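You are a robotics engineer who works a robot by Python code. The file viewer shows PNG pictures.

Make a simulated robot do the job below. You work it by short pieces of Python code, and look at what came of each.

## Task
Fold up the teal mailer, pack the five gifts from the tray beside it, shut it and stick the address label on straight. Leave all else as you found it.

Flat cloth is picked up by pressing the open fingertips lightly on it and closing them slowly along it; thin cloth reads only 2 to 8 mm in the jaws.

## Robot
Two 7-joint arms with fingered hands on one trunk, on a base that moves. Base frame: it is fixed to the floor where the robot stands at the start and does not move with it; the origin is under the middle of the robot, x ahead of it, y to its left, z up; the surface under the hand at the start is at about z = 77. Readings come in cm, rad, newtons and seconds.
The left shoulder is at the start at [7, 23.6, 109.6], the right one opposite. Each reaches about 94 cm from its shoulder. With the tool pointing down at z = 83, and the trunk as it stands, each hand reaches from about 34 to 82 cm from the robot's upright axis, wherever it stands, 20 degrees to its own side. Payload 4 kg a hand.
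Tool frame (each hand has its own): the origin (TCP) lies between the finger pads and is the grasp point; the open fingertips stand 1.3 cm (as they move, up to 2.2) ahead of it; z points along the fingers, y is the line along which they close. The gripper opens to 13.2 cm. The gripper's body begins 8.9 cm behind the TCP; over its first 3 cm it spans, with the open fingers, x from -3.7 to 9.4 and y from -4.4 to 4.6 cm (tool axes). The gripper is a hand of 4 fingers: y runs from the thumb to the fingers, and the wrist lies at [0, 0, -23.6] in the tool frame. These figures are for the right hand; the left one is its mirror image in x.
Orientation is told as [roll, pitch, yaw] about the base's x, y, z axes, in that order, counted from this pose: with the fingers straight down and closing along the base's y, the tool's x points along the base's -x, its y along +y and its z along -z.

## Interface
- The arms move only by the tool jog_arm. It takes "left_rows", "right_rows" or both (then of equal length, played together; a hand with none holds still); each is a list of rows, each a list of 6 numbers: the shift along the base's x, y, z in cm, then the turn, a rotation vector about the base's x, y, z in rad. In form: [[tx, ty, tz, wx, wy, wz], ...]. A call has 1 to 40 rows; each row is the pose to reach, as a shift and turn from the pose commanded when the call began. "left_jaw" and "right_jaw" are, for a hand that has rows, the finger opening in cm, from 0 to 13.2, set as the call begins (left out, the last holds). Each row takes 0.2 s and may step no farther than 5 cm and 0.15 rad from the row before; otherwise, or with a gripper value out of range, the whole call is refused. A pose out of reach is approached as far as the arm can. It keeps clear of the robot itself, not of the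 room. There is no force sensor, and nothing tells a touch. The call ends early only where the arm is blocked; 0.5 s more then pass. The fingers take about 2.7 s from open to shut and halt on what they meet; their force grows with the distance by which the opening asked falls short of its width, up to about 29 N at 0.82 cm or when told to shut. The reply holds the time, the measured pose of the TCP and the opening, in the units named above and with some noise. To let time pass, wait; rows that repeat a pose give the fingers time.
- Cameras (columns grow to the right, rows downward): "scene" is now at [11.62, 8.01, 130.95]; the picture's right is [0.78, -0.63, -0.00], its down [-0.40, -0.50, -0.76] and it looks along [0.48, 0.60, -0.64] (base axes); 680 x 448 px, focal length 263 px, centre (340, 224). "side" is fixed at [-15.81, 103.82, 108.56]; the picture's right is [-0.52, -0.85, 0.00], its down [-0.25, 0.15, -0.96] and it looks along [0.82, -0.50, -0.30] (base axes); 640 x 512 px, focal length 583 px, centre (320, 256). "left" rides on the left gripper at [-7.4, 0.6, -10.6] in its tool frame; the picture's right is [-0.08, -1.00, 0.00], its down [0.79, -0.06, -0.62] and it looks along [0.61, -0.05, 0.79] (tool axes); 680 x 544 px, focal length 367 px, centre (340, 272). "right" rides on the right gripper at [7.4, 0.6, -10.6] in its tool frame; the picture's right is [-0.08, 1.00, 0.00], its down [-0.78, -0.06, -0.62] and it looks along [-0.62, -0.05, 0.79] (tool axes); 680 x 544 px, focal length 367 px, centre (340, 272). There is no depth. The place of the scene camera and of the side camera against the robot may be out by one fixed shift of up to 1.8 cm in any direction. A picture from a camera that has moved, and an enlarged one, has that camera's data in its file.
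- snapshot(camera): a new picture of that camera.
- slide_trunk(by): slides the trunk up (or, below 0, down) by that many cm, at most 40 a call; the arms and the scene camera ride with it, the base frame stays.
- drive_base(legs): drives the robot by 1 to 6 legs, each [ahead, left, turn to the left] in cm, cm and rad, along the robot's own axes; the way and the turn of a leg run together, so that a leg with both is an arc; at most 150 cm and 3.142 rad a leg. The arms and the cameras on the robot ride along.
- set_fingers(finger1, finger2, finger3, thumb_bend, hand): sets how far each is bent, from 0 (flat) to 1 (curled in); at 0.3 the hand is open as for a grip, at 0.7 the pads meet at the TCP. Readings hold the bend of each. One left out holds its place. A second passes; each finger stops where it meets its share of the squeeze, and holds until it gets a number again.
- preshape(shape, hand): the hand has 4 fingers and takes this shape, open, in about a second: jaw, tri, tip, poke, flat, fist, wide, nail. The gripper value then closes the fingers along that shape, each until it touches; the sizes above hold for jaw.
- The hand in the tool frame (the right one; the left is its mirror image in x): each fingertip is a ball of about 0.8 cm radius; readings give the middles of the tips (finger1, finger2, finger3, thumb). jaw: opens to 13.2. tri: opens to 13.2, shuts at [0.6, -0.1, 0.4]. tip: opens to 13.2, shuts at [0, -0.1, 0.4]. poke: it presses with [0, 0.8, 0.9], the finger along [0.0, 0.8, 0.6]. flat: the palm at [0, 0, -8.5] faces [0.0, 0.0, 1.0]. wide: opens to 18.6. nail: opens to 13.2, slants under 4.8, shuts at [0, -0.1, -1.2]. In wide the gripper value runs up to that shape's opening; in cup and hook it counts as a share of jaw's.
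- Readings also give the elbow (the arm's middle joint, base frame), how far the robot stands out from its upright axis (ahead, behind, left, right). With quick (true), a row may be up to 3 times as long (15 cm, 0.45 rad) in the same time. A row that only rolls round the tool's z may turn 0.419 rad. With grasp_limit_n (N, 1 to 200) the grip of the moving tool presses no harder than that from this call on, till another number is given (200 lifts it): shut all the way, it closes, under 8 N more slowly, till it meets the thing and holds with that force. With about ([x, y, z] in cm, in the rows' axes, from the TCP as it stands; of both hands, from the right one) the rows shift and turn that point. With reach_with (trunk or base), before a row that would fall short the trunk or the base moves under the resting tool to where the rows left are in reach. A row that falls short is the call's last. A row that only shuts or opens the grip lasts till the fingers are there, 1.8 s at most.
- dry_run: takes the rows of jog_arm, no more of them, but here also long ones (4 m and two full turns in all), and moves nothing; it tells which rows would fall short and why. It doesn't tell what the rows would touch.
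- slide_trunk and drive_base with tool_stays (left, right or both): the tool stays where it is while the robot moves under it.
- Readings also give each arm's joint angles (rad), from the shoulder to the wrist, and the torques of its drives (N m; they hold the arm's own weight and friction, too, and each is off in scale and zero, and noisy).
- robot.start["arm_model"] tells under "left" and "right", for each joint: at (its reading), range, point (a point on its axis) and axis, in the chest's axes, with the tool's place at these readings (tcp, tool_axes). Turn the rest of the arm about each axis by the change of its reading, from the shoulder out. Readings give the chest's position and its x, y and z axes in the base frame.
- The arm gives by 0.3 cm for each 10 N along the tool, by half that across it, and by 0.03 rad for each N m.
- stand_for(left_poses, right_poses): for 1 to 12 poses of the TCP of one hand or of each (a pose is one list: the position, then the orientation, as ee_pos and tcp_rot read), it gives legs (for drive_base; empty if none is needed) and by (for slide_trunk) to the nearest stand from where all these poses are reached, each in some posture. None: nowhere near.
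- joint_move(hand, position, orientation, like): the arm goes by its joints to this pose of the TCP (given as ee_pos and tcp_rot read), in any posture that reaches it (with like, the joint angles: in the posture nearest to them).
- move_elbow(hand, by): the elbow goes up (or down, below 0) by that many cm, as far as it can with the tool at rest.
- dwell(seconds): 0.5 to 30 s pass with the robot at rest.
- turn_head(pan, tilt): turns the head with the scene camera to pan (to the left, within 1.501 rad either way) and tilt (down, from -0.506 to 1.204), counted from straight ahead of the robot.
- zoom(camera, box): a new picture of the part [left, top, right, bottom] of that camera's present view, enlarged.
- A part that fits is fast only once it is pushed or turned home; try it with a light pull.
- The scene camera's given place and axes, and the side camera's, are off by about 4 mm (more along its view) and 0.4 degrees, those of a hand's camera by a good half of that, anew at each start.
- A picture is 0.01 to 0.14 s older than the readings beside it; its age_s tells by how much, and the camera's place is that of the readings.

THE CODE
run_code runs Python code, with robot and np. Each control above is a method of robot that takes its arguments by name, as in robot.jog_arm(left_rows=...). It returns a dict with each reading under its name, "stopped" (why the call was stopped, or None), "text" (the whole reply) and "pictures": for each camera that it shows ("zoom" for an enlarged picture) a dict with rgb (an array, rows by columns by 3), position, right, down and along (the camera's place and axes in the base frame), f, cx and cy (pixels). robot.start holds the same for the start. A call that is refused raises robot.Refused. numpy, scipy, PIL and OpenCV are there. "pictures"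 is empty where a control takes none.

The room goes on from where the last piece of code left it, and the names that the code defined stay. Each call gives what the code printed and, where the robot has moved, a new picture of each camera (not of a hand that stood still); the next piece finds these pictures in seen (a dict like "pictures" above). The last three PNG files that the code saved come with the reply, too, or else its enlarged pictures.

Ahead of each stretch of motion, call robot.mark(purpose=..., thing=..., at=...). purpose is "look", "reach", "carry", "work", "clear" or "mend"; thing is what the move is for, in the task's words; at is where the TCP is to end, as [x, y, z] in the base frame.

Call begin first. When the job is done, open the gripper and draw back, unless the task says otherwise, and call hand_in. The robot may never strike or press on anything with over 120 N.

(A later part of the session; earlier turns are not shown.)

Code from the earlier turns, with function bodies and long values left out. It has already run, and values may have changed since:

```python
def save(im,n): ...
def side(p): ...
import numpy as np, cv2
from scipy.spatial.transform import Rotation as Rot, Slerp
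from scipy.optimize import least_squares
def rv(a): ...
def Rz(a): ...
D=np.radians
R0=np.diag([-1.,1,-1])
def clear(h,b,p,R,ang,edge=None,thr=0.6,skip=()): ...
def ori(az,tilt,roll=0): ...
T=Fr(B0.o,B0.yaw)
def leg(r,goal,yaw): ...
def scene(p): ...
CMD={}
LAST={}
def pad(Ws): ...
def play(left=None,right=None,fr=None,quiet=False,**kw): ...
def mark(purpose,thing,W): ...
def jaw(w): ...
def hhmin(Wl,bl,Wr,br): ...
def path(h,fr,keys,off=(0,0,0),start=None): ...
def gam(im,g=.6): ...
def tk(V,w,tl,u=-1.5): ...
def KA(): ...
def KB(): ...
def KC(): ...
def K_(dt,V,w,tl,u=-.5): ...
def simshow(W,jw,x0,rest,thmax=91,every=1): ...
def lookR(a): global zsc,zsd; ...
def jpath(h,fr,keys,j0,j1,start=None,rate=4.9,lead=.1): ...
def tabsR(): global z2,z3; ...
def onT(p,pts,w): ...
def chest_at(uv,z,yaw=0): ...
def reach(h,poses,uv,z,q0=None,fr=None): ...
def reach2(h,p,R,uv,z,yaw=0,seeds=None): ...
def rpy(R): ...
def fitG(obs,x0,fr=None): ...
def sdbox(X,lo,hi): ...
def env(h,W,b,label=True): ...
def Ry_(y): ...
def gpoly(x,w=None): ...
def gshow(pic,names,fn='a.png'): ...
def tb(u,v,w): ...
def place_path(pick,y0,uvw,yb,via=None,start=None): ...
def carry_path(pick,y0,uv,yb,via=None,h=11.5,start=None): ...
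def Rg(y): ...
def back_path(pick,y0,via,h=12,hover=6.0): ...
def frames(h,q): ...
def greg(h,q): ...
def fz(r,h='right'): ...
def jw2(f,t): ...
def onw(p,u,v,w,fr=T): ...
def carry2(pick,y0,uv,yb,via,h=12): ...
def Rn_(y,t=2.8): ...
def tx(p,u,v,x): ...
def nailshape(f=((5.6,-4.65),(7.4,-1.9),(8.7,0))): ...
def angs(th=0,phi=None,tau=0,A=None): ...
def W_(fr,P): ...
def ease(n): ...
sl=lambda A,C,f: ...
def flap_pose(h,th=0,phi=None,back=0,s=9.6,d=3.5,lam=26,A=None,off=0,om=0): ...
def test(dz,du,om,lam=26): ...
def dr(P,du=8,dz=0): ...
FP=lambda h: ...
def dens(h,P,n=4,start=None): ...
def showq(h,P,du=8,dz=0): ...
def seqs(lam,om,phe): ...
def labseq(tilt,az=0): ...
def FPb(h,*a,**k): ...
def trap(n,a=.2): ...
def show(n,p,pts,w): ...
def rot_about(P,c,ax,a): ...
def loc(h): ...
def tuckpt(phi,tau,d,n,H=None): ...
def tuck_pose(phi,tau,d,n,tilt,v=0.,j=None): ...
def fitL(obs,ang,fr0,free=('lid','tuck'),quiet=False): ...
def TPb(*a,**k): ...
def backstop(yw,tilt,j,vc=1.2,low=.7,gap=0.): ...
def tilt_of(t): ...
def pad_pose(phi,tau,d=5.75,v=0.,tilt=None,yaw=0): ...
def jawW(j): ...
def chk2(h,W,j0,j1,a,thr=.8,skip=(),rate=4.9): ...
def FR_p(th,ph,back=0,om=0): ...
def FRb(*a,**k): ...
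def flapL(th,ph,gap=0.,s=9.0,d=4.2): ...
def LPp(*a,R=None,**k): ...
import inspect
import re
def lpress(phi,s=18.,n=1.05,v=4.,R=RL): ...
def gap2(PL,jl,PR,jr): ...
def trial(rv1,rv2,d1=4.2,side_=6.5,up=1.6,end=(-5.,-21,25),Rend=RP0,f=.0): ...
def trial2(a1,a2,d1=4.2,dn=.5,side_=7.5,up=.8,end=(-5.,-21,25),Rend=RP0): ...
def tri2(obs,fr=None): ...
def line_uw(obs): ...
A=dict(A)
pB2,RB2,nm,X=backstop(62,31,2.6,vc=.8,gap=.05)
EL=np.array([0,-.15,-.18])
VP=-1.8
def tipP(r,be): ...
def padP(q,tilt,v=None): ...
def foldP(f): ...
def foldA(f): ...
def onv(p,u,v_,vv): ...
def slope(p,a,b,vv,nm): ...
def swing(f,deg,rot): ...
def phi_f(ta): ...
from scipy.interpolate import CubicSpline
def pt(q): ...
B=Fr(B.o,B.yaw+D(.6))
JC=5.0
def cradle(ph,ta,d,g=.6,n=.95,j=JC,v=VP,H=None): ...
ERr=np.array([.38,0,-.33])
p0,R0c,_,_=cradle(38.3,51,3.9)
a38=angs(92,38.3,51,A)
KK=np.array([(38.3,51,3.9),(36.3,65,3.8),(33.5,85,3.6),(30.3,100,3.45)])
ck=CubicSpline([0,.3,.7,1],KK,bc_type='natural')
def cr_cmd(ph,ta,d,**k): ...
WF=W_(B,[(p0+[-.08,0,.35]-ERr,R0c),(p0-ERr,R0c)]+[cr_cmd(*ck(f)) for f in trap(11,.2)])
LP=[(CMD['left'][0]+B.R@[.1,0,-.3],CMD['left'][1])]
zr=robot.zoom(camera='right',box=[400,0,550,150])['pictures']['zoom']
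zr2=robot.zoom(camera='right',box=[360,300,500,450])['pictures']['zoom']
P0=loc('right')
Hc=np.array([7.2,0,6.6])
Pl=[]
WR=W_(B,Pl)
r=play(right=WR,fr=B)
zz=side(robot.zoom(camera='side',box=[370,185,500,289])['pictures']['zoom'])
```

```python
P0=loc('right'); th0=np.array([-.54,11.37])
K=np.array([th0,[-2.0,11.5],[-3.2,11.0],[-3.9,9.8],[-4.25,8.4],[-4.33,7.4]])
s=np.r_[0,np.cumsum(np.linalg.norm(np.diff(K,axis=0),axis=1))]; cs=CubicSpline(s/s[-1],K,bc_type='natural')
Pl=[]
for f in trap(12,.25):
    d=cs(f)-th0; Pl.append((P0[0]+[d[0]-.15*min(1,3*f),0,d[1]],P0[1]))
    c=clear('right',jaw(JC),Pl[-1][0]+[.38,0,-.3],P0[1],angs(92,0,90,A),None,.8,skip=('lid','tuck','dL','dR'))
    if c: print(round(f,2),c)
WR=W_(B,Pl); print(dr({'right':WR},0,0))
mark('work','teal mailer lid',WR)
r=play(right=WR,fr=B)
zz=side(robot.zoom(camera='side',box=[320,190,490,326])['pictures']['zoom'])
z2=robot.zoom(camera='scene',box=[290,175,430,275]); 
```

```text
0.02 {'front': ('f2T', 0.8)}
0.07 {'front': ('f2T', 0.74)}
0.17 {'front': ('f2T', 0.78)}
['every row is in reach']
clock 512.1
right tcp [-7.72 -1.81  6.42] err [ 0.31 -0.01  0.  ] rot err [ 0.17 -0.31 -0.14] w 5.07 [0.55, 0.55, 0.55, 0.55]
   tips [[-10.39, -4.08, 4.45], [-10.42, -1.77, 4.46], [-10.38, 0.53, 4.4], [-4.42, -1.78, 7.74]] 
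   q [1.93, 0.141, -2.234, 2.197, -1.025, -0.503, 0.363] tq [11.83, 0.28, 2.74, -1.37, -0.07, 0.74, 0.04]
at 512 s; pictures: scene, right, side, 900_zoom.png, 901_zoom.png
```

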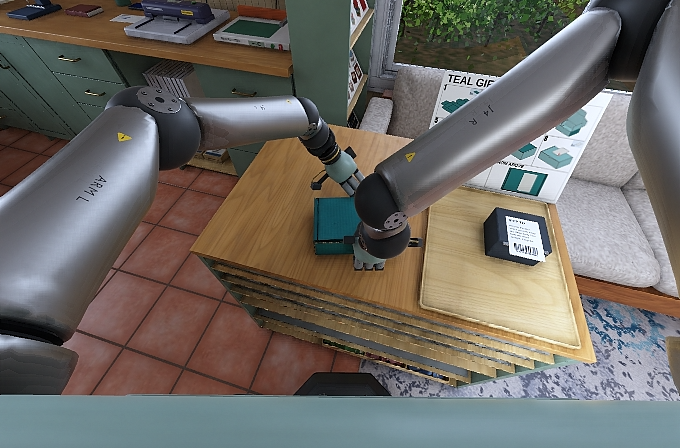

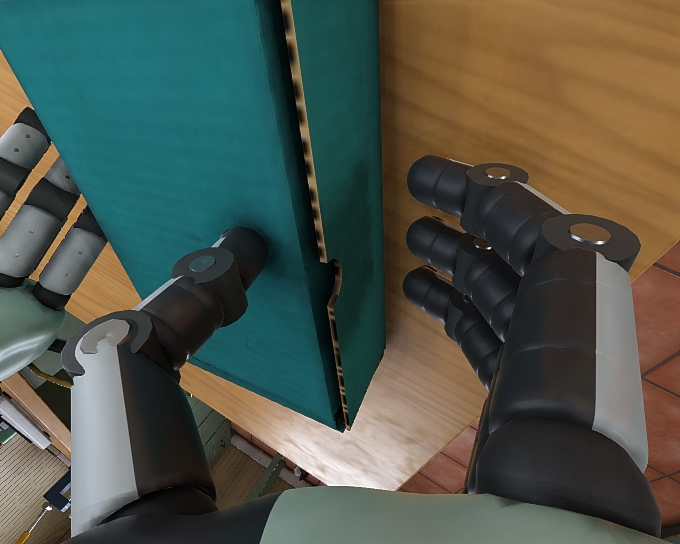

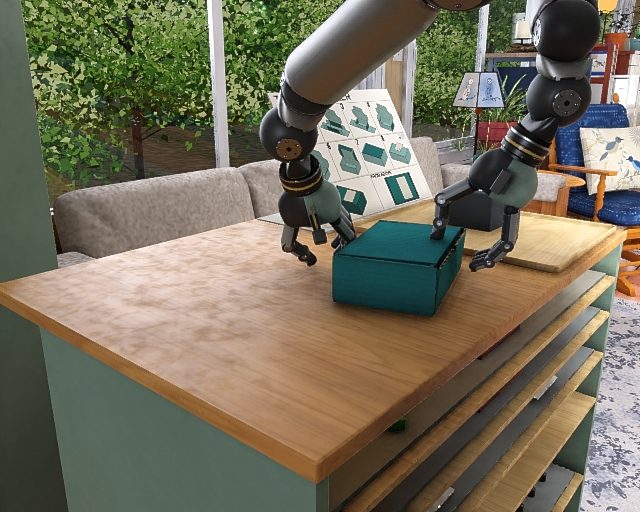

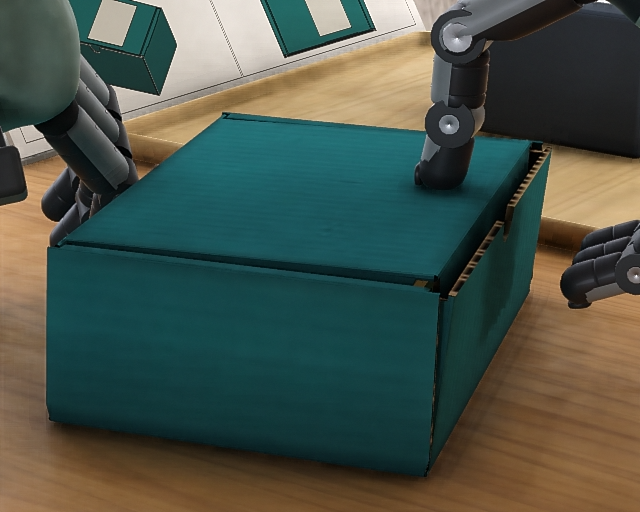

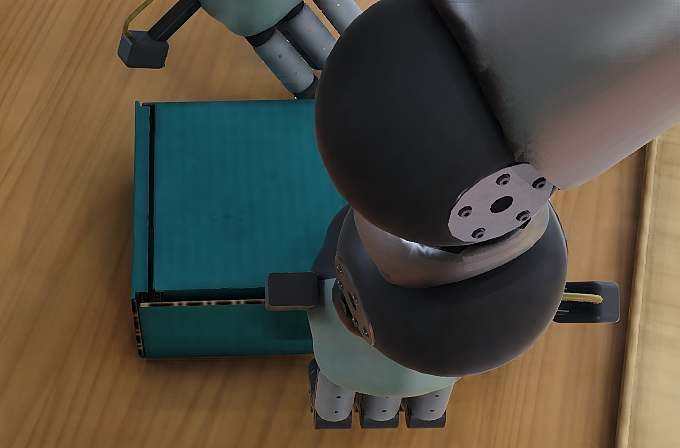

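```python
z1=robot.zoom(camera='scene',box=[430,140,570,215])
z2=robot.zoom(camera='scene',box=[465,195,575,275])
z3=robot.zoom(camera='side',box=[330,150,440,238])
```

```text
at 512 s; pictures: 903_zoom.png, 904_zoom.png, 905_zoom.png
```

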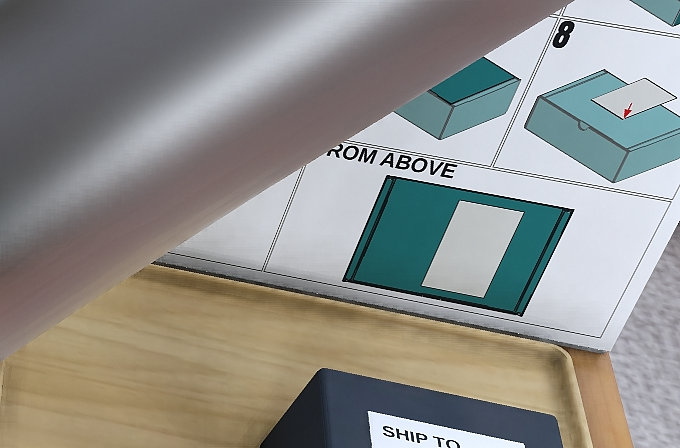

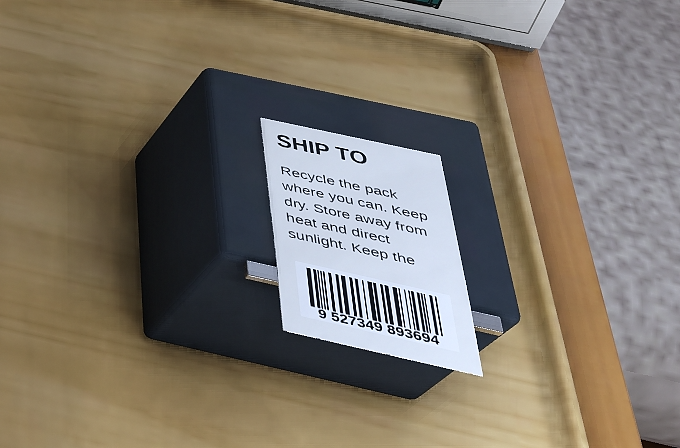

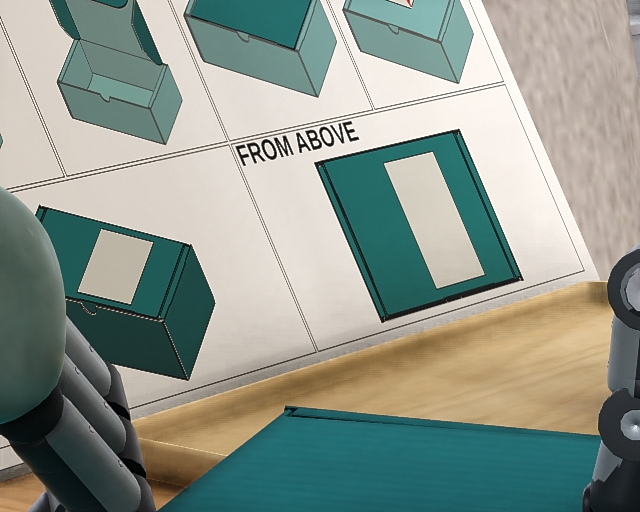

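```python
import cv2
for src_,lab in (([(387,176),(574,209),(523,316),(343,280)],[(460,200),(523,212),(484,298),(422,286)]),([(315,163),(459,129),(523,280),(384,322)],[(384,163),(433,152),(485,275),(437,289)])):
    Hm=cv2.getPerspectiveTransform(np.float32(src_),np.float32([(7.15,11.3),(7.15,-11.3),(-7.15,-11.3),(-7.15,11.3)]))
    q=cv2.perspectiveTransform(np.float32([lab]),Hm)[0]; print(q.round(2).tolist(),q.mean(0).round(2))
zc=scene(z2['pictures']['zoom'])
LC=np.array([onw(zc,u,v,8.08,T) for u,v in ((261,117),(440,154),(483,377),(283,331))]); print(LC.round(2),LC.mean(0).round(2))
print('edges',[round(np.degrees(np.arctan2(*(LC[a]-LC[b])[[1,0]])),2) for a,b in ((0,3),(1,2),(0,1),(3,2))],[round(np.linalg.norm(LC[a]-LC[b]),2) for a,b in ((0,3),(1,2),(0,1),(3,2))])
print('B in T',T.l(B.o).round(2),np.degrees(B.yaw-T.yaw).round(2))
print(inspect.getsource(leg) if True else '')
```

```text
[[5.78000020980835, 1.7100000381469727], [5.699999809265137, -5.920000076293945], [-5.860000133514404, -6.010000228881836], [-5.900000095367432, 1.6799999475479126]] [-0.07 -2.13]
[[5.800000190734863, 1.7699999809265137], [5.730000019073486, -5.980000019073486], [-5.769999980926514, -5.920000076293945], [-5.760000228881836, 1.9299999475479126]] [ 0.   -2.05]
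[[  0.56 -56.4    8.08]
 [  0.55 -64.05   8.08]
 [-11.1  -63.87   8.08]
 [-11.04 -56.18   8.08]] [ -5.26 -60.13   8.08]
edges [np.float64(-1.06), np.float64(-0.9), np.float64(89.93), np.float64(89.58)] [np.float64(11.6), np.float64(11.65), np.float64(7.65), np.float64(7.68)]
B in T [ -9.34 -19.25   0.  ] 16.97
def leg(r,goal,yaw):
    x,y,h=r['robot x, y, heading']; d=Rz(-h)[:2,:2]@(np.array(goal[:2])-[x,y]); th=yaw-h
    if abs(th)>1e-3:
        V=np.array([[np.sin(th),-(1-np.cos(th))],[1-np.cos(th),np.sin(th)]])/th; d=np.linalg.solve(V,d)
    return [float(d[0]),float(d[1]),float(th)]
at 512 s; pictures: none, as the robot has not moved
```

```python
print(robot.start['arm_model']['right'].keys() if isinstance(robot.start['arm_model']['right'],dict) else type(robot.start['arm_model']['right']))
am=robot.start['arm_model']['right']
try: print([np.round(j['range'],2).tolist() for j in am['joints']])
except Exception as e: print(am)
P0=loc('right')
def inB(p,R): return B.l(T.w(p)),B.R.T@T.R@R
def label_plan(du,tp=78,tl=62,roll=180):
    up=(P0[0]+[-1,-1,8],P0[1]); upW=W_(B,[up])[0]; sh=B.R@np.array([du,0,0])
    st=(upW[0]-sh,upW[1])
    g=inB(np.array([-9.6,-60.03,8.1]),ori(-1,tp,roll)); pre=inB(np.array([-15.5,-59.9,9.]),ori(-1,tp,roll)); out=inB(np.array([-14,-60,13.]),ori(-1,tp-5,roll))
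    lay=(np.array([-4.2,-2.1,9.8]),ori(0,tl,roll))
    W=path('right',B,[(3,*pre),(1,*g),(1,*out),(2.5,lay[0]+[0,0,3],lay[1]),(.6,*lay)],start=st)
    return W
for du in (0,6,10,14):
    W=label_plan(du); W=W[1::2]
    W=[W_(B,[(P0[0]+[-1-du,-1,8],P0[1])])[0]]+W
    print(du,len(W),[re.sub(r'(\d+, ){3,}','.. ',x) for x in dr({'right':W},du,0)])
```

```text
dict_keys(['at', 'range', 'point', 'axis', 'slides', 'tcp', 'tool_axes'])
{'at': [2.19144, -0.00995, -1.93784, 1.23273, -1.45386, 0.70267, 1.16763], 'range': [[-1.15192, 2.96706], [-0.40143, 2.56563], [-2.56563, 2.56563], [0.03491, 2.51327], [-1.46608, 1.46608], [-2.00713, 2.00713], [-3.00197, 3.00197]], 'point': [[6.69, -16.41, -0.53], [6.69, -23.74, -0.54], [15.14, -23.65, 5.54], [35.52, -20.5, 18.81], [50.59, 3.32, 18.48], [55.28, 1.35, 12.5], [55.31, 1.36, 7.0]], 'axis': [[0.0, -1.0, -0.0017], [0.584, 0.0014, -0.8118], [0.8117, 0.0089, 0.584], [-0.548, 0.3575, 0.7563], [0.6988, -0.3012, 0.6488], [0.3927, 0.9197, 0.004], [0.0047, 0.0024, -1.0]], 'slides': [False, False, False, False, False, False, False], 'tcp': [55.39, 1.4, -11.13], 'tool_axes': [[-1.0, 0.0004, -0.0047], [0.0004, 1.0, 0.0024], [0.0047, 0.0024, -1.0]]}
0 21 ['right : row .. 21 (row 4: joint 4, 5 at its end; short by 4.5 cm and 0.122 rad; another posture of the arm reaches the last pose; w']
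6 21 ['right : row .. 18 (row 4: joint 4, 5 at its end; short by 2.4 cm and 0.07 rad; another posture of the arm reaches the last pose; with reach_wit']
10 21 ['right : row .. 17 (row 5: joint 4, 5 at its end; short by 6.6 cm and 0.175 rad; another posture of the arm reaches the last pose; with reach_with the ']
14 21 ['right : row .. 15 (row 5: joint 3, 4, 5 at its end; short by 2.6 cm and 0.087 rad; another posture of the arm reaches the last pose; with reach_with the robot']
at 512 s; pictures: scene, side
```

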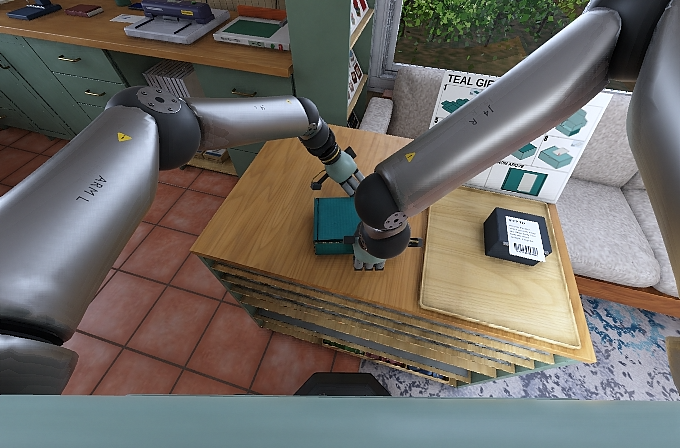

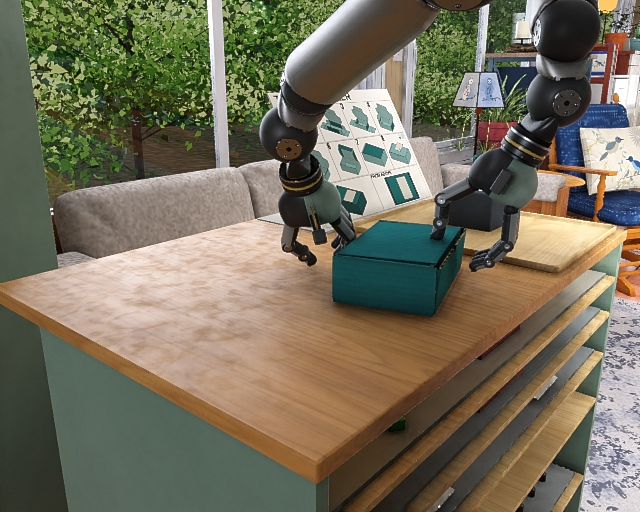

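```python
def short(t): return [re.sub(r'(\d+, ){3,}','.. ',x)[:110] for x in t]
for tp in (78,70):
  for du,dz in ((18,0),(22,0),(26,0),(10,10),(14,10),(18,10),(10,18),(14,18)):
    W=label_plan(du,tp=tp); W=W[1::2]
    W=[W_(B,[(P0[0]+[-1-du,-1,8],P0[1])])[0]]+W
    print(tp,du,dz,len(W),short(dr({'right':W},du,dz)))
```

```text
78 18 0 21 ['right : row .. 17 (row 5: joint 3, 5 at its end; short by 1.0 cm and 0.035 rad; another posture of the arm rea']
78 22 0 21 ['right : row .. 17 (row 6: joint 3, 5 at its end; short by 5.6 cm and 0.157 rad; another posture of the arm rea']
78 26 0 21 ['right : row .. 17 (row 7: joint 3 at its end; short by 6.3 cm and 0.14 rad; another posture of the arm reaches']
78 10 10 21 ['right : row .. 17 (row 4: joint 4, 5 at its end; short by 4.7 cm and 0.14 rad; another posture of the arm reac']
78 14 10 21 ['right : row .. 16 (row 4: joint 4, 5 at its end; short by 3.7 cm and 0.105 rad; another posture of the arm rea']
78 18 10 21 ['right : row .. 10 (row 4: joint 4, 5 at its end; short by 2.3 cm and 0.07 rad; another posture of the arm reac']
78 10 18 21 ['right : row .. 17 (row 4: joint 4, 5 at its end; short by 3.9 cm and 0.122 rad; another posture of the arm rea']
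78 14 18 21 ['right : row .. 16 (row 4: joint 4, 5 at its end; short by 2.9 cm and 0.087 rad; another posture of the arm rea']
70 18 0 21 ['right : row .. 16 (row 6: joint 3, 5 at its end; short by 3.2 cm and 0.087 rad; another posture of the arm rea']
70 22 0 21 ['right : row .. 15 (row 7: joint 3 at its end; short by 5.1 cm and 0.105 rad; another posture of the arm reache']
70 26 0 21 ['every row is in reach']
70 10 10 21 ['right : row .. 17 (row 4: joint 4, 5 at its end; short by 4.3 cm and 0.105 rad; another posture of the arm rea']
70 14 10 21 ['right : row .. 15 (row 4: joint 4, 5 at its end; short by 2.8 cm and 0.07 rad; another posture of the arm reac']
70 18 10 21 ['right : row .. 8 (row 4: joint 4, 5 at its end; short by 1.0 cm and 0.017 rad; another posture of the arm reac']
70 10 18 21 ['right : row .. 17 (row 4: joint 4, 5 at its end; short by 3.3 cm and 0.087 rad; another posture of the arm rea']
70 14 18 21 ['right : row .. 16 (row 4: joint 4, 5 at its end; short by 1.9 cm and 0.052 rad; another posture of the arm rea']
at 512 s; pictures: scene, side
```

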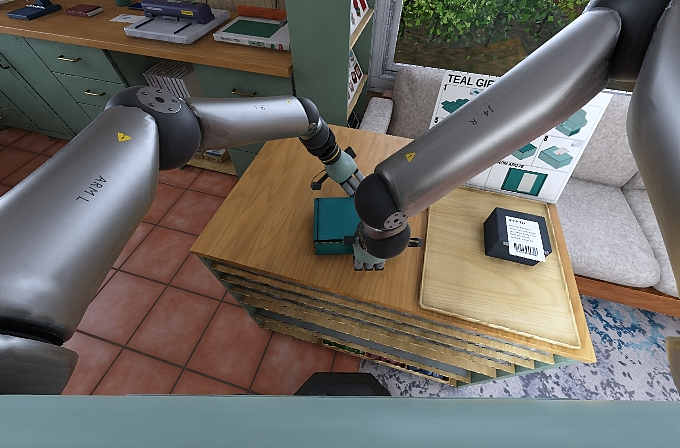

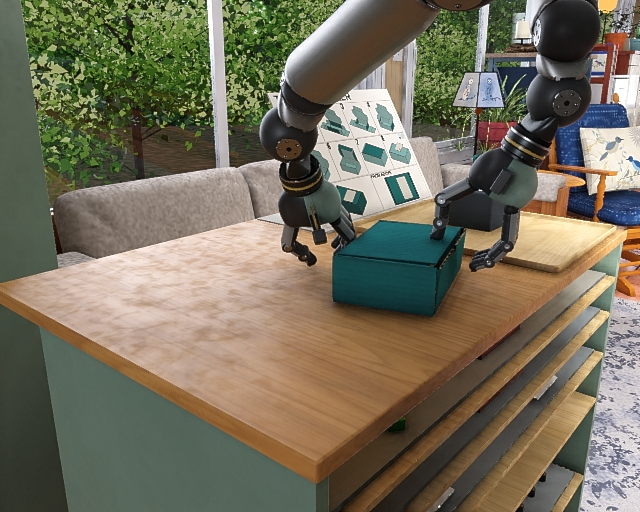

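```python
AM={h:{k:np.array(v) for k,v in robot.start['arm_model'][h].items()} for h in('left','right')}
def fk(h,q,pts=False):
    m=AM[h]; Rr_=np.eye(3); t=np.zeros(3); P=[]
    for i in range(7):
        P.append(Rr_@m['point'][i]+t)
        Ri=rv(m['axis'][i]/np.linalg.norm(m['axis'][i])*(q[i]-m['at'][i])); t=t+Rr_@(m['point'][i]-Ri@m['point'][i]); Rr_=Rr_@Ri
    p=Rr_@m['tcp']+t; R=Rr_@m['tool_axes'].T
    return (p,R,np.array(P)) if pts else (p,R)
r=LAST['r']; CP_=np.array(r['chest position']); CA=np.array(r['chest axes']).T
q=np.array(r['right_joint angles']); p,R,P=fk('right',q,True); print(CP_+CA@p,r['right_ee_pos'],np.abs(CA@R-CMD['right'][1]).max(),CP_+CA@P[3],r['right_elbow'])
print('robot in B',B.l(np.r_[r['robot x, y, heading'][:2],77]).round(1),np.degrees(r['robot x, y, heading'][2]-B.yaw).round(1),'shoulder',B.l(CP_+CA@P[1]).round(1))
def ik(h,pw,Rw,q0,cp,ca,wq=0.02):
    p=ca.T@(pw-cp); R=ca.T@Rw; lo,hi=AM[h]['range'].T
    def f(q):
        a,b=fk(h,q); return np.r_[(a-p)/10,Rot.from_matrix(b@R.T).as_rotvec()*2,wq*(q-q0)]
    s=least_squares(f,np.clip(q0,lo+1e-3,hi-1e-3),bounds=(lo,hi),max_nfev=60); e=np.linalg.norm(s.fun[:6]); return s.x,e,float(np.minimum(s.x-lo,hi-s.x).min())
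rng=np.random.default_rng(0)
gW=(T.w([-9.6,-60.03,8.1]),T.R@ori(-1,78,180)); preW=(T.w([-15,-60,9]),gW[1]); layW=(B.w([-4.2,-2.1,9.8]),B.R@ori(0,62,180))
for du in (0,10,18):
    cp=CP_-B.R@[du,0,0]; print('du',du)
    for nm,Pw in (('pre',preW),('lay',layW)):
        out=[]
        for k in range(25):
            lo,hi=AM['right']['range'].T; x,e,m=ik('right',*Pw,rng.uniform(lo,hi),cp,CA,wq=.003)
            if e<.01: out.append((m,x,B.l(cp+CA@fk('right',x,True)[2][3])))
        out.sort(key=lambda o:-o[0])
        for m,x,el in out[:4]: print('  ',nm,round(m,2),x.round(2),el.round(0))
```

```text
[43.26 44.51 83.06] [43.22, 44.61, 83.42] 0.008636413598259174 [ 49.23  24.48 130.01] [50.42, 22.67, 129.99]
robot in B [-54.    3.6   0. ] -2.2 shoulder [-47.8 -18.2  42.6]
du 0
   pre 0.17 [-0.82  1.12 -0.53  2.34  1.28 -0.28 -2.6 ] [-59. -49.  30.]
   pre 0.17 [-0.82  1.12 -0.52  2.34  1.28 -0.28 -2.6 ] [-59. -49.  30.]
   pre 0.14 [-0.93  0.09  0.33  2.38  0.07 -0.16 -2.8 ] [-74. -22.  20.]
   pre 0.13 [-1.02  0.61  0.    2.37  0.67 -0.19 -2.69] [-71. -38.  25.]
   lay 0.27 [ 0.88  0.55 -1.43  2.24 -1.05 -1.71 -0.65] [-24. -35.  23.]
   lay 0.25 [ 1.05  0.57 -1.65  2.26 -0.74 -1.68 -0.77] [-22. -36.  27.]
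   lay 0.25 [ 1.11  0.58 -1.72  2.26 -0.64 -1.67 -0.81] [-21. -36.  29.]
   lay 0.24 [ 1.44  0.48 -2.2   2.28  0.11 -1.65 -1.13] [-17. -33.  37.]
du 10
   pre 0.3 [-0.48  1.03 -0.5   2.22  1.02 -0.49 -2.56] [-65. -47.  25.]
   pre 0.23 [-0.64  0.42  0.07  2.24  0.38 -0.38 -2.77] [-75. -32.  16.]
   pre 0.1 [ 0.12  1.25 -1.29  2.19  1.36 -0.59 -2.47] [-56. -50.  29.]
   pre 0.09 [ 1.54 -0.2   2.48  2.22  0.88 -1.88 -0.07] [-23. -14.  39.]
   lay 0.52 [ 1.37  0.47 -1.83  2.   -0.87 -1.36 -0.47] [-27. -32.  36.]
   lay 0.5 [ 1.34  0.51 -1.81  2.01 -0.71 -1.38 -0.65] [-27. -34.  35.]
   lay 0.5 [ 1.14  0.56 -1.87  2.01  0.65 -1.38 -1.97] [-31. -35.  29.]
   lay 0.49 [ 1.18  0.58 -1.88  2.02  0.46 -1.39 -1.77] [-30. -36.  30.]
du 18
   pre 0.47 [ 0.01  1.1  -0.87  2.05  0.99 -0.65 -2.4 ] [-65. -48.  25.]
   pre 0.46 [-0.02  1.08 -0.82  2.05  0.97 -0.64 -2.42] [-65. -48.  25.]
   pre 0.45 [-0.19  0.96 -0.56  2.06  0.84 -0.59 -2.49] [-68. -46.  22.]
   pre 0.45 [-0.28  0.85 -0.39  2.07  0.73 -0.56 -2.56] [-70. -44.  19.]
   lay 0.73 [ 0.82  0.49 -1.34  1.79  0.37 -1.19 -2.13] [-42. -33.  22.]
   lay 0.72 [ 1.    0.54 -1.5   1.8   0.13 -1.21 -1.76] [-40. -34.  26.]
   lay 0.72 [ 1.15  0.54 -1.63  1.8  -0.1  -1.21 -1.42] [-38. -35.  30.]
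   lay 0.72 [ 1.09  0.54 -1.58  1.8  -0.   -1.22 -1.56] [-39. -35.  28.]
at 512 s; pictures: none, as the robot has not moved
```

```python
rx,ry,rh=r['robot x, y, heading']; RO=np.array([rx,ry,0.])
def standT(du,dv,dy):
    "returns f: world pose after the drive -> same pose relative to the robot as it stands now; and its inverse"
    Q=Rz(D(dy)); o=RO+Rz(rh)@[-du,dv,0]
    return (lambda P:(RO+Q.T@(P[0]-o),Q.T@P[1])),(lambda P:(o+Q@(P[0]-RO),Q@P[1]))
upW=W_(B,[(P0[0]+[-1,-1,8],P0[1])])[0]
def plan_st(du,dv,dy,tp=75,tl=62,roll=180,dz=0):
    f,g_=standT(du,dv,dy)
    g=inB(np.array([-9.6,-60.03,8.1]),ori(-1,tp,roll)); pre=inB(np.array([-14.,-59.9,9.]),ori(-1,tp,roll)); out=inB(np.array([-13,-60,13.]),ori(-1,tp-5,roll))
    lay=(np.array([-4.2,-2.1,9.8]),ori(0,tl,roll))
    W=path('right',B,[(3,*pre),(1,*g),(1,*out),(2.5,lay[0]+[0,0,3],lay[1]),(.6,*lay),(.8,lay[0]+[-4,0,0],lay[1])],start=g_(upW))
    W=[upW]+[f(w) for w in W[1::2]]
    return [(p+[0,0,dz],R) for p,R in W]
res=[]
for du,dv,dy in ((8,0,-20),(14,0,-20),(8,0,-35),(14,0,-35),(8,-10,-20),(14,-10,-20),(14,-10,0),(14,-20,0),(18,-10,0),(18,-10,-15),(10,-15,-30),(20,0,-20)):
    print(du,dv,dy,short(dr({'right':plan_st(du,dv,dy)},0,0)))
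```

```text
8 0 -20 ['right : row .. 17 (row 8: joint 3, 5 at its end; short by 1.8 cm and 0.035 rad; another posture of the arm rea']
14 0 -20 ['every row is in reach']
8 0 -35 ['right : row 7 (row 7: joint 3 at its end; short by 2.9 cm and 0.122 rad; another posture of the arm reaches th']
14 0 -35 ['right : row .. 23 (row 16: the arm would meet the other arm; short by 7.0 cm and 0.07 rad; another posture of ']
8 -10 -20 ['right : row .. 16 (row 6: joint 3, 5 at its end; short by 1.0 cm and 0.07 rad; another posture of the arm reac']
14 -10 -20 ['right : row .. 12 (row 7: joint 3, 5 at its end; short by 1.9 cm and 0.087 rad; another posture of the arm rea']
14 -10 0 ['right : row .. 20 (row 6: joint 3, 5 at its end; short by 5.0 cm and 0.175 rad; another posture of the arm rea']
14 -20 0 ['right : row .. 16 (row 6: joint 2, 3, 5 at its end; short by 2.1 cm and 0.105 rad; another posture of the arm ']
18 -10 0 ['right : row .. 23 (row 6: joint 3, 5 at its end; short by 4.1 cm and 0.14 rad; another posture of the arm reac']
18 -10 -15 ['right : row .. 23 (row 7: joint 3, 5 at its end; short by 1.0 cm and 0.035 rad; another posture of the arm rea']
10 -15 -30 ['right : row 7, 8, 9 (row 7: joint 2, 5 at its end; short by 2.6 cm and 0.14 rad; another posture of the arm re']
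20 0 -20 ['right : row .. 23 (row 17: the arm would meet the other arm; short by 2.3 cm and 0.017 rad; another posture of']
at 512 s; pictures: scene, side
```

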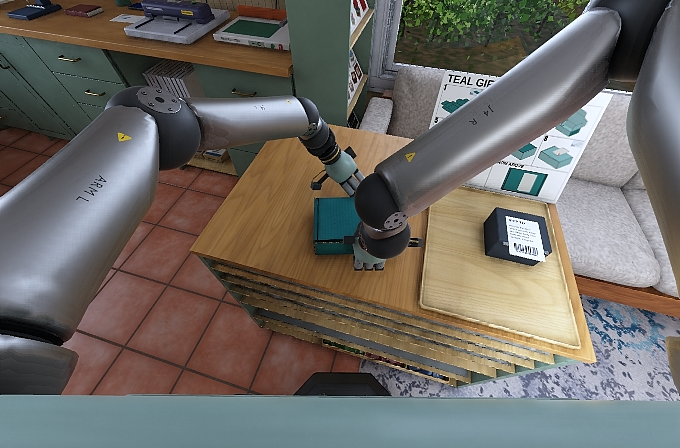

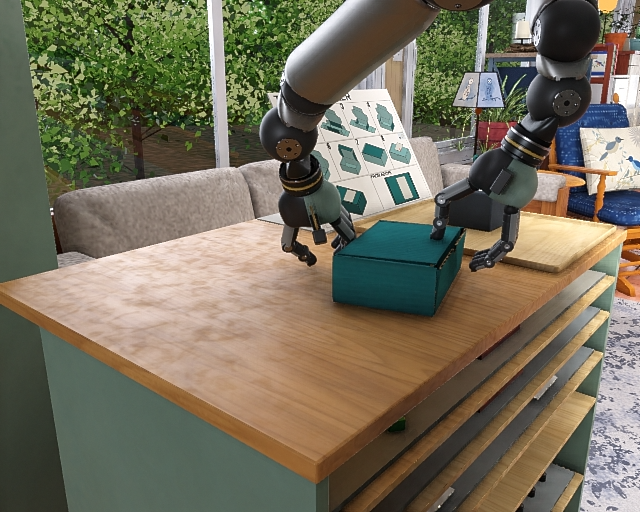

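```python
pl,Rl=loc('left')
RLw=Rz(D(20))@RB2
WL=path('left',B,[(.5,pl+[1.4,.2,1.2],Rl),(.9,pl+[1.5,4,10.5],sl(Rl,RLw,.3)),(1.2,np.array([12.5,27.,17.]),RLw)])
WR=path('right',B,[(.6,P0[0]+[-.1,0,1.5],P0[1]),(1.0,P0[0]+[-1,-1,8],P0[1])])
for du,dv,dy in ((14,0,-20),(14,5,-20),(16,4,-20),(13,8,-22)):
    for tp in (75,82):
        Wp=plan_st(du,dv,dy,tp=tp); print(du,dv,dy,tp,short(dr({'right':Wp,'left':[WL[-1]]*len(Wp)},0,0)))
a0=angs(92,1,90,A)
for i,(p,R) in enumerate(WL):
    c=clear('left',jaw(2.6),B.l(p)+EL,B.R.T@R,a0,None,.6)
    if c: print('L',i,c)
Ws,n=pad({'left':WL,'right':WR}); print(dr(Ws,0,0))
```

```text
14 0 -20 75 ['right : row 7 (row 7: joint 3 at its end; short by 3.9 cm and 0.122 rad; another posture of the arm reaches th']
14 0 -20 82 ['right : row .. 18 (row 8: joint 3, 5 at its end; short by 3.3 cm and 0.087 rad; another posture of the arm rea']
14 5 -20 75 ['every row is in reach']
14 5 -20 82 ['right : row 6 (row 6: joint 3 at its end; short by 3.3 cm and 0.122 rad; another posture of the arm reaches th']
16 4 -20 75 ['every row is in reach']
16 4 -20 82 ['right : row 6 (row 6: joint 3 at its end; short by 2.4 cm and 0.087 rad; another posture of the arm reaches th']
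13 8 -22 75 ['every row is in reach']
13 8 -22 82 ['every row is in reach']
L 0 {'back': ('f1m', 0.52), 'lid': ('f1m', 0.52)}
['every row is in reach']
at 512 s; pictures: scene, side
```

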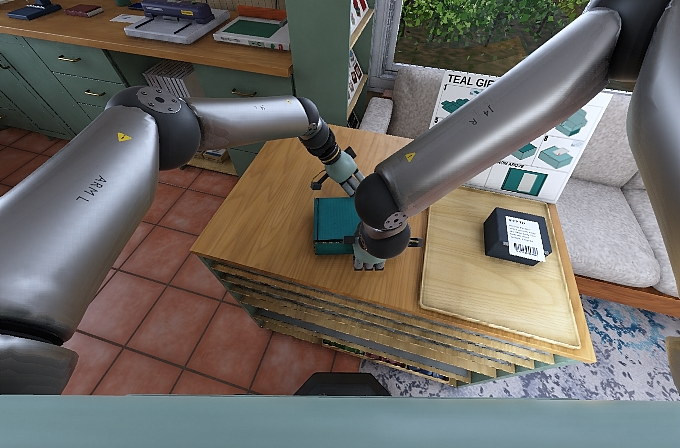

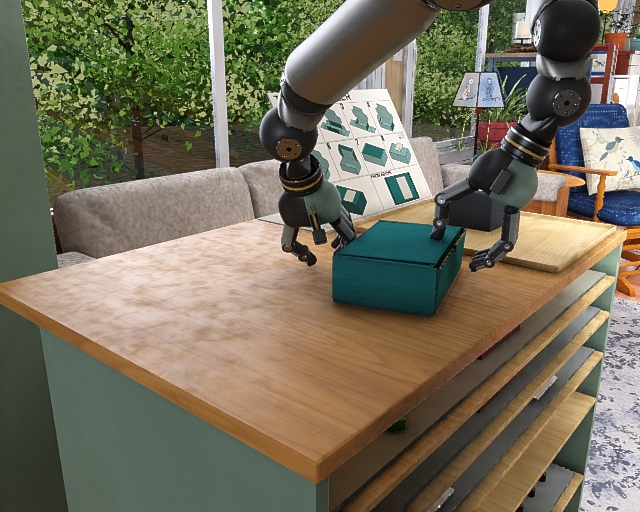

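```python
mark('clear','teal mailer lid',WR)
r=play(left=WL,right=WR,fr=B)
zz=side(robot.zoom(camera='side',box=[320,195,480,323])['pictures']['zoom'])
z2=robot.zoom(camera='scene',box=[290,175,430,275]); 
```

```text
clock 515.9
left tcp [12.39 26.75 16.84] err [-0.11 -0.25 -0.16] rot err [-0.18 -0.22  0.08] w 2.5 [0.62, 0.62, 0.62, 0.62]
   tips [[9.45, 26.16, 15.76], [11.1, 25.06, 16.95], [12.63, 23.76, 17.83], [14.0, 28.09, 15.87]] 
   q [1.941, 0.82, -2.124, 1.473, -0.803, 0.504, 0.12] tq [19.24, -3.37, 10.51, -0.47, 1.1, 0.23, -0.09]
right tcp [-8.69 -2.76 14.2 ] err [ 0.34  0.04 -0.22] rot err [ 0.06  0.21 -0.08] w 5.02 [0.55, 0.55, 0.55, 0.55]
   tips [[-11.38, -5.04, 12.25], [-11.41, -2.73, 12.26], [-11.37, -0.43, 12.2], [-5.53, -2.8, 15.56]] 
   q [2.112, 0.237, -2.117, 2.33, -1.094, -0.325, 0.403] tq [14.06, 0.87, 4.16, -3.77, -0.64, -0.23, 0.1]
at 516 s; pictures: scene, right, left, side, 952_zoom.png, 953_zoom.png
```

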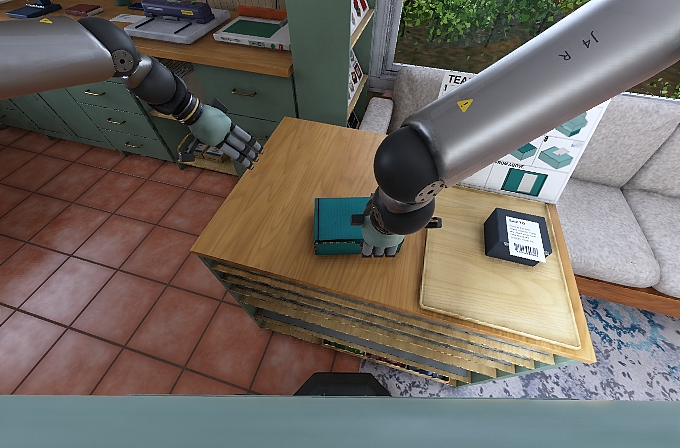

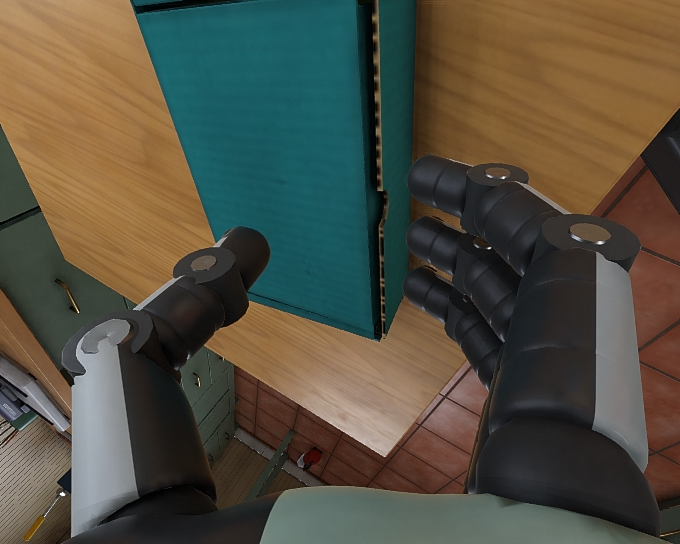

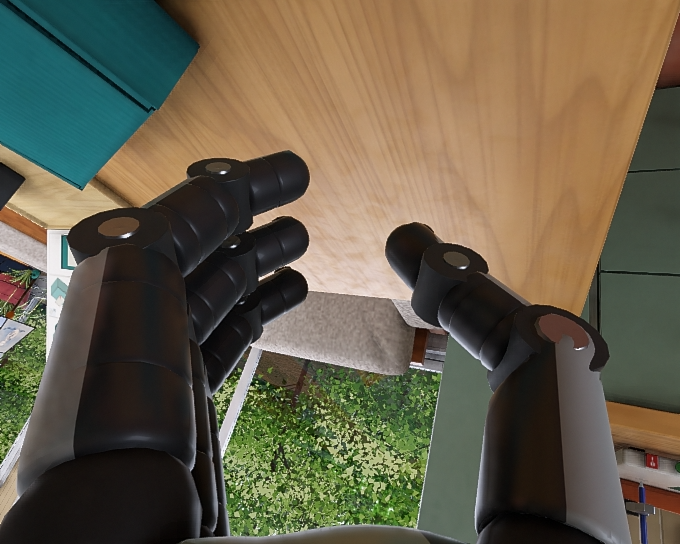

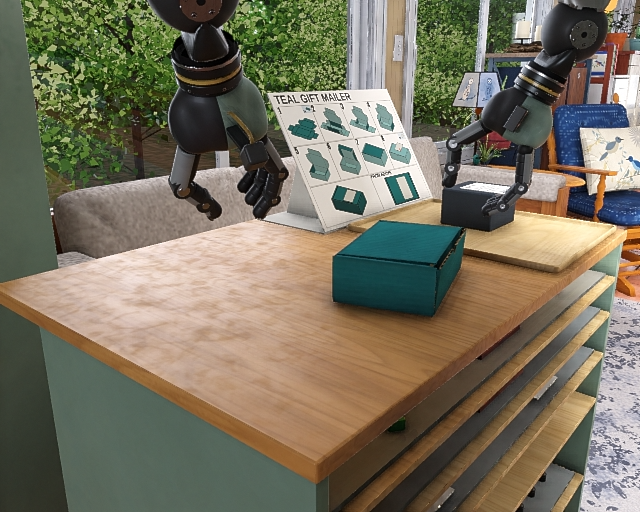

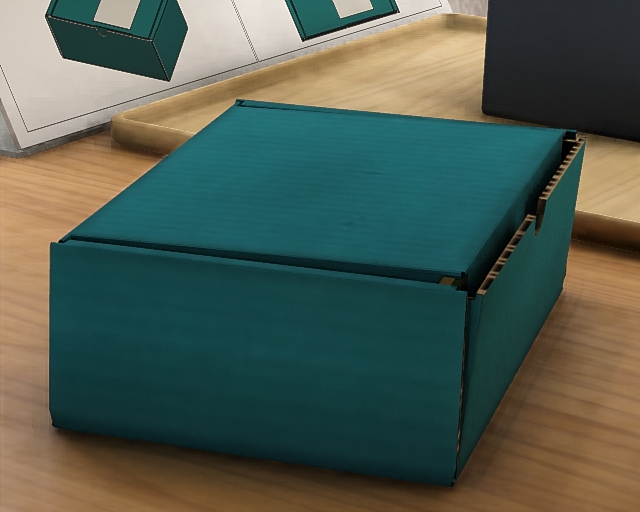

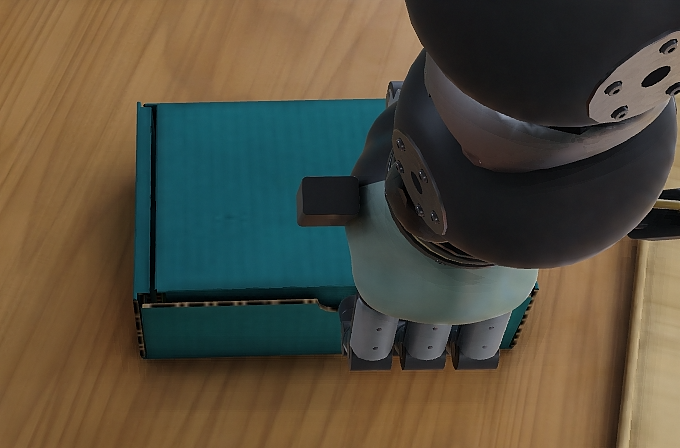

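```python
rx,ry,rh=r['robot x, y, heading']; RO=np.array([rx,ry,0.])
goal=RO+Rz(rh)@[-15,8,0]; lg=leg(r,goal,rh-D(22)); print(lg)
f_,g_=standT(15,8,-22); exp={h:g_(CMD[h]) for h in('left','right')}
robot.mark(purpose='reach',thing='address label',at=[float(v) for v in exp['right'][0]])
old={h:(CMD[h][0]-np.array(r[h+'_ee_pos'])) for h in('left','right')}; r0=r
r=robot.drive_base(legs=[lg]); LAST['r']=r; print(r['stopped'],r['robot x, y, heading'],goal,rh-D(22),r['clock'])
Q=Rz(r['robot x, y, heading'][2]-rh)
for h in('left','right'):
    CMD[h]=(np.array(r[h+'_ee_pos'])+Q@old[h],Q@CMD[h][1]); print(h,B.l(CMD[h][0]).round(2),B.l(exp[h][0]).round(2))
print(r['text'])
```

```text
[-16.35114175244252, 5.021674473242697, -0.3839724354387525]
None [-14.69, 19.72, 0.227] [-14.32  20.13   0.  ] 0.2070275645612475 518.0
left [ 1.03  9.89 17.26] [ 1.72  8.94 17.  ]
right [-29.89 -10.15  14.64] [-29.41 -10.63  14.42]
clock: 518.0
left_ee_pos: [43.39, 58.95, 94.1]
left_tcp_rot: [0.27, 0.479, 2.733]
left_width: 2.5
left_shape: wide
left_bend: [0.62, 0.62, 0.62, 0.62]
left_fingertips: [[-2.23, 2.17, 0.68], [0.07, 2.07, 0.49], [2.26, 2.1, 0.65], [-0.06, -2.26, 0.47]]
left_joint angles: [1.923, 0.808, -2.135, 1.422, -0.794, 0.539, 0.098]
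left_joint torques: [19.18, -3.5, 10.17, -0.67, 1.06, 0.43, -0.12]
left_elbow: [6.01, 72.17, 126.99]
right_ee_pos: [30.49, 24.97, 91.42]
right_tcp_rot: [-0.479, -0.001, 1.827]
right_width: 5.01
right_shape: wide
right_bend: [0.55, 0.55, 0.55, 0.55]
right_fingertips: [[2.28, 3.27, 0.5], [-0.03, 3.3, 0.48], [-2.33, 3.3, 0.55], [0.03, -3.44, 0.24]]
right_joint angles: [2.103, 0.215, -2.112, 2.286, -1.094, -0.302, 0.384]
right_joint torques: [14.0, 1.04, 4.16, -4.12, -0.61, -0.06, 0.02]
right_elbow: [27.76, 0.33, 135.56]
trunk travel left (down, up): [-67.4, 26.6]
robot x, y, heading: [-14.69, 19.72, 0.227]
stands out: [69.9, 29.0, 56.2, 35.2]
chest position: [-15.92, 20.65, 119.63]
chest axes: [[0.9757, 0.2191, 0.0067], [-0.219, 0.9757, -0.0098], [-0.0087, 0.0081, 0.9999]]
head pan, tilt: [-0.002, 0.948]
at 518 s; pictures: scene, right, left, side
```

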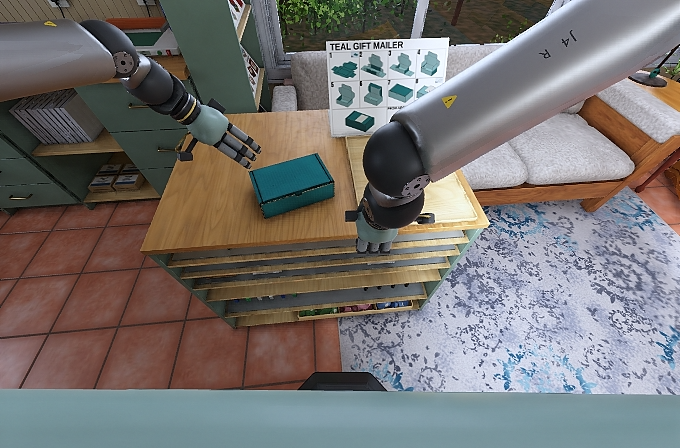

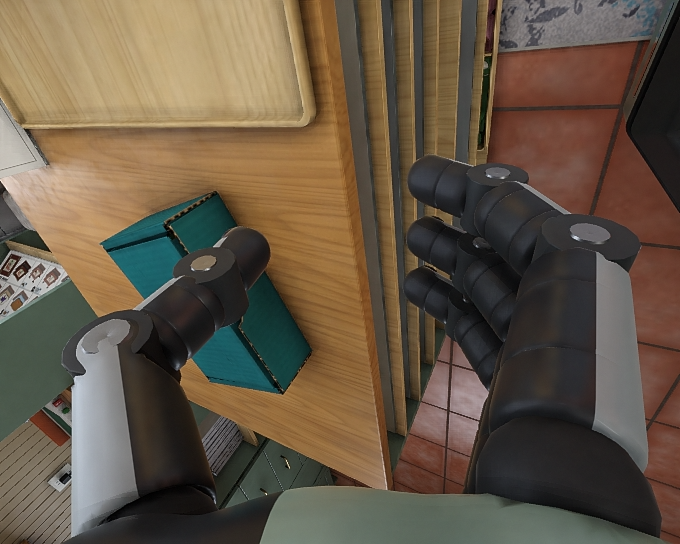

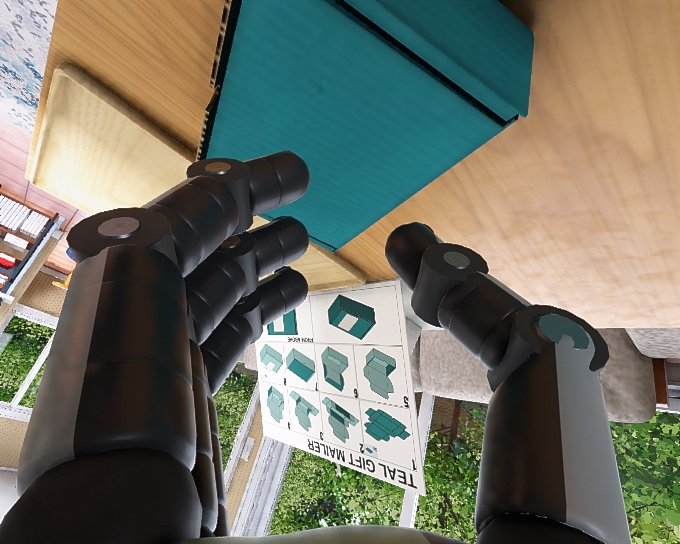

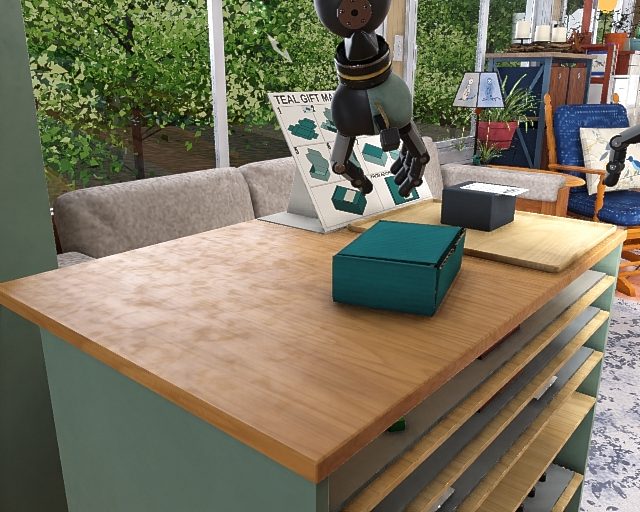

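```python
def Rm(r,h):
    e=r[h+'_tcp_rot']; return Rot.from_euler('xyz',e).as_matrix()@R0
for h in('left','right'): print(h,np.degrees(Rot.from_matrix(Rm(r,h)@CMD[h][1].T).as_rotvec()).round(2))
print(T.l(CMD['right'][0]).round(1))
ERT=np.array([.35,0,-.3])
def full_plan(tp=76,tl=62,roll=180,mid=None):
    Rg=ori(-1,tp,roll); pT,RT=T.l(CMD['right'][0]),T.R.T@CMD['right'][1]
    W1=path('right',T,[(1.6,np.array([-23.5,-50,13.5]) if mid is None else np.array(mid),sl(RT,Rg,.6)),(1.4,np.array([-16.8,-59.6,9.6])-ERT,Rg),(.6,np.array([-14.0,-60.,8.9])-ERT,Rg)])
    g=inB(np.array([-9.7,-60.03,8.1])-ERT,Rg); out=inB(np.array([-13,-60,13.]),ori(-1,tp-5,roll)); lay=(np.array([-4.2,-2.1,9.8]),ori(0,tl,roll))
    W2=path('right',B,[(1,*g),(1,*out),(2.5,lay[0]+[0,0,3],lay[1]),(.6,*lay),(.8,lay[0]+[-4,0,0],lay[1])],start=W1[-1])
    return W1,W2
for tp in (70,76,82):
    W1,W2=full_plan(tp); Wp=W1+W2[1::2]
    print(tp,len(W1),len(Wp),short(dr({'right':Wp},0,0)))
W1,W2=full_plan(76); print(env('right',W1+W2[:5],jaw(3.2)))
```

```text
left [ 0.08 -0.46 -0.19]
right [ 0.05  0.05 -0.42]
[-35.  -37.7  14.6]
70 18 33 ['every row is in reach']
76 18 33 ['every row is in reach']
82 18 33 ['every row is in reach']
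{'label': (0.92, 'f3T', 20), 'disp': (1.29, 'f3T', 22)}
at 518 s; pictures: scene, side
```

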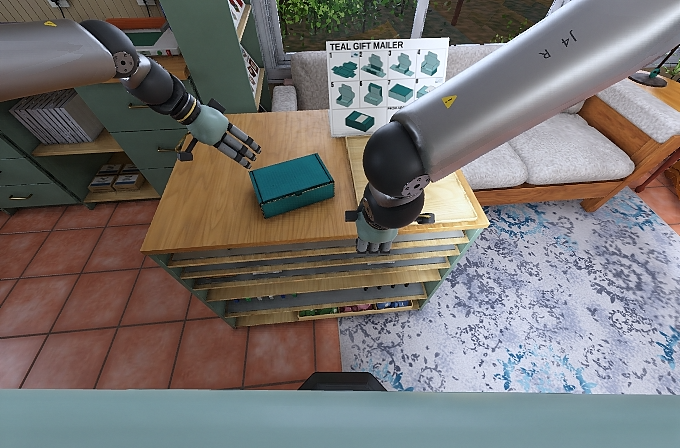

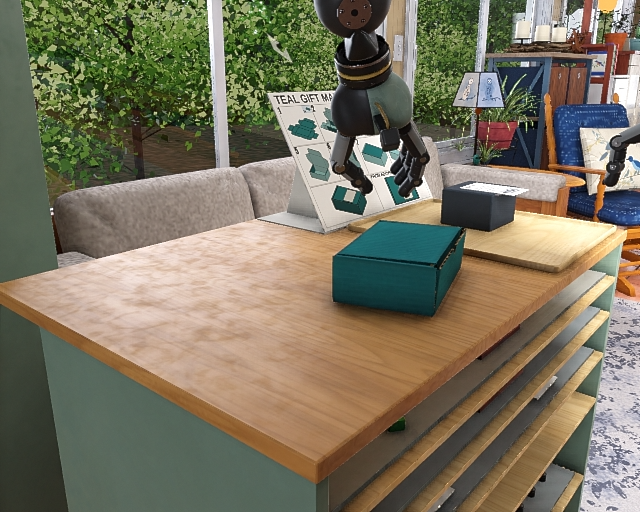

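```python
CMD['right']=(CMD['right'][0],Rz(D(-.34))@CMD['right'][1]); CMD['left']=(CMD['left'][0],Rz(D(-.27))@CMD['left'][1])
W1,W2=full_plan(80); print(short(dr({'right':W1},0,0)))
mark('reach','address label',W1)
r=play(right=W1,fr=T,right_jaw=3.2)
z1=robot.zoom(camera='side',box=[430,150,580,270])
```

```text
['every row is in reach']
clock 522.7
right tcp [-13.79 -59.91   8.73] err [ 0.56  0.09 -0.47] rot err [ 0.12  0.18 -0.1 ] w 3.08 [0.6, 0.6, 0.6, 0.61]
   tips [[-13.74, -62.25, 6.27], [-13.67, -59.97, 6.23], [-13.63, -57.57, 6.35], [-13.0, -59.88, 11.09]] 
   q [1.279, 0.859, -2.243, 1.716, 0.888, -0.712, -1.801] tq [14.65, 2.12, 6.1, -0.9, 1.51, 0.41, 0.03]
at 523 s; pictures: scene, right, side, 963_zoom.png
```

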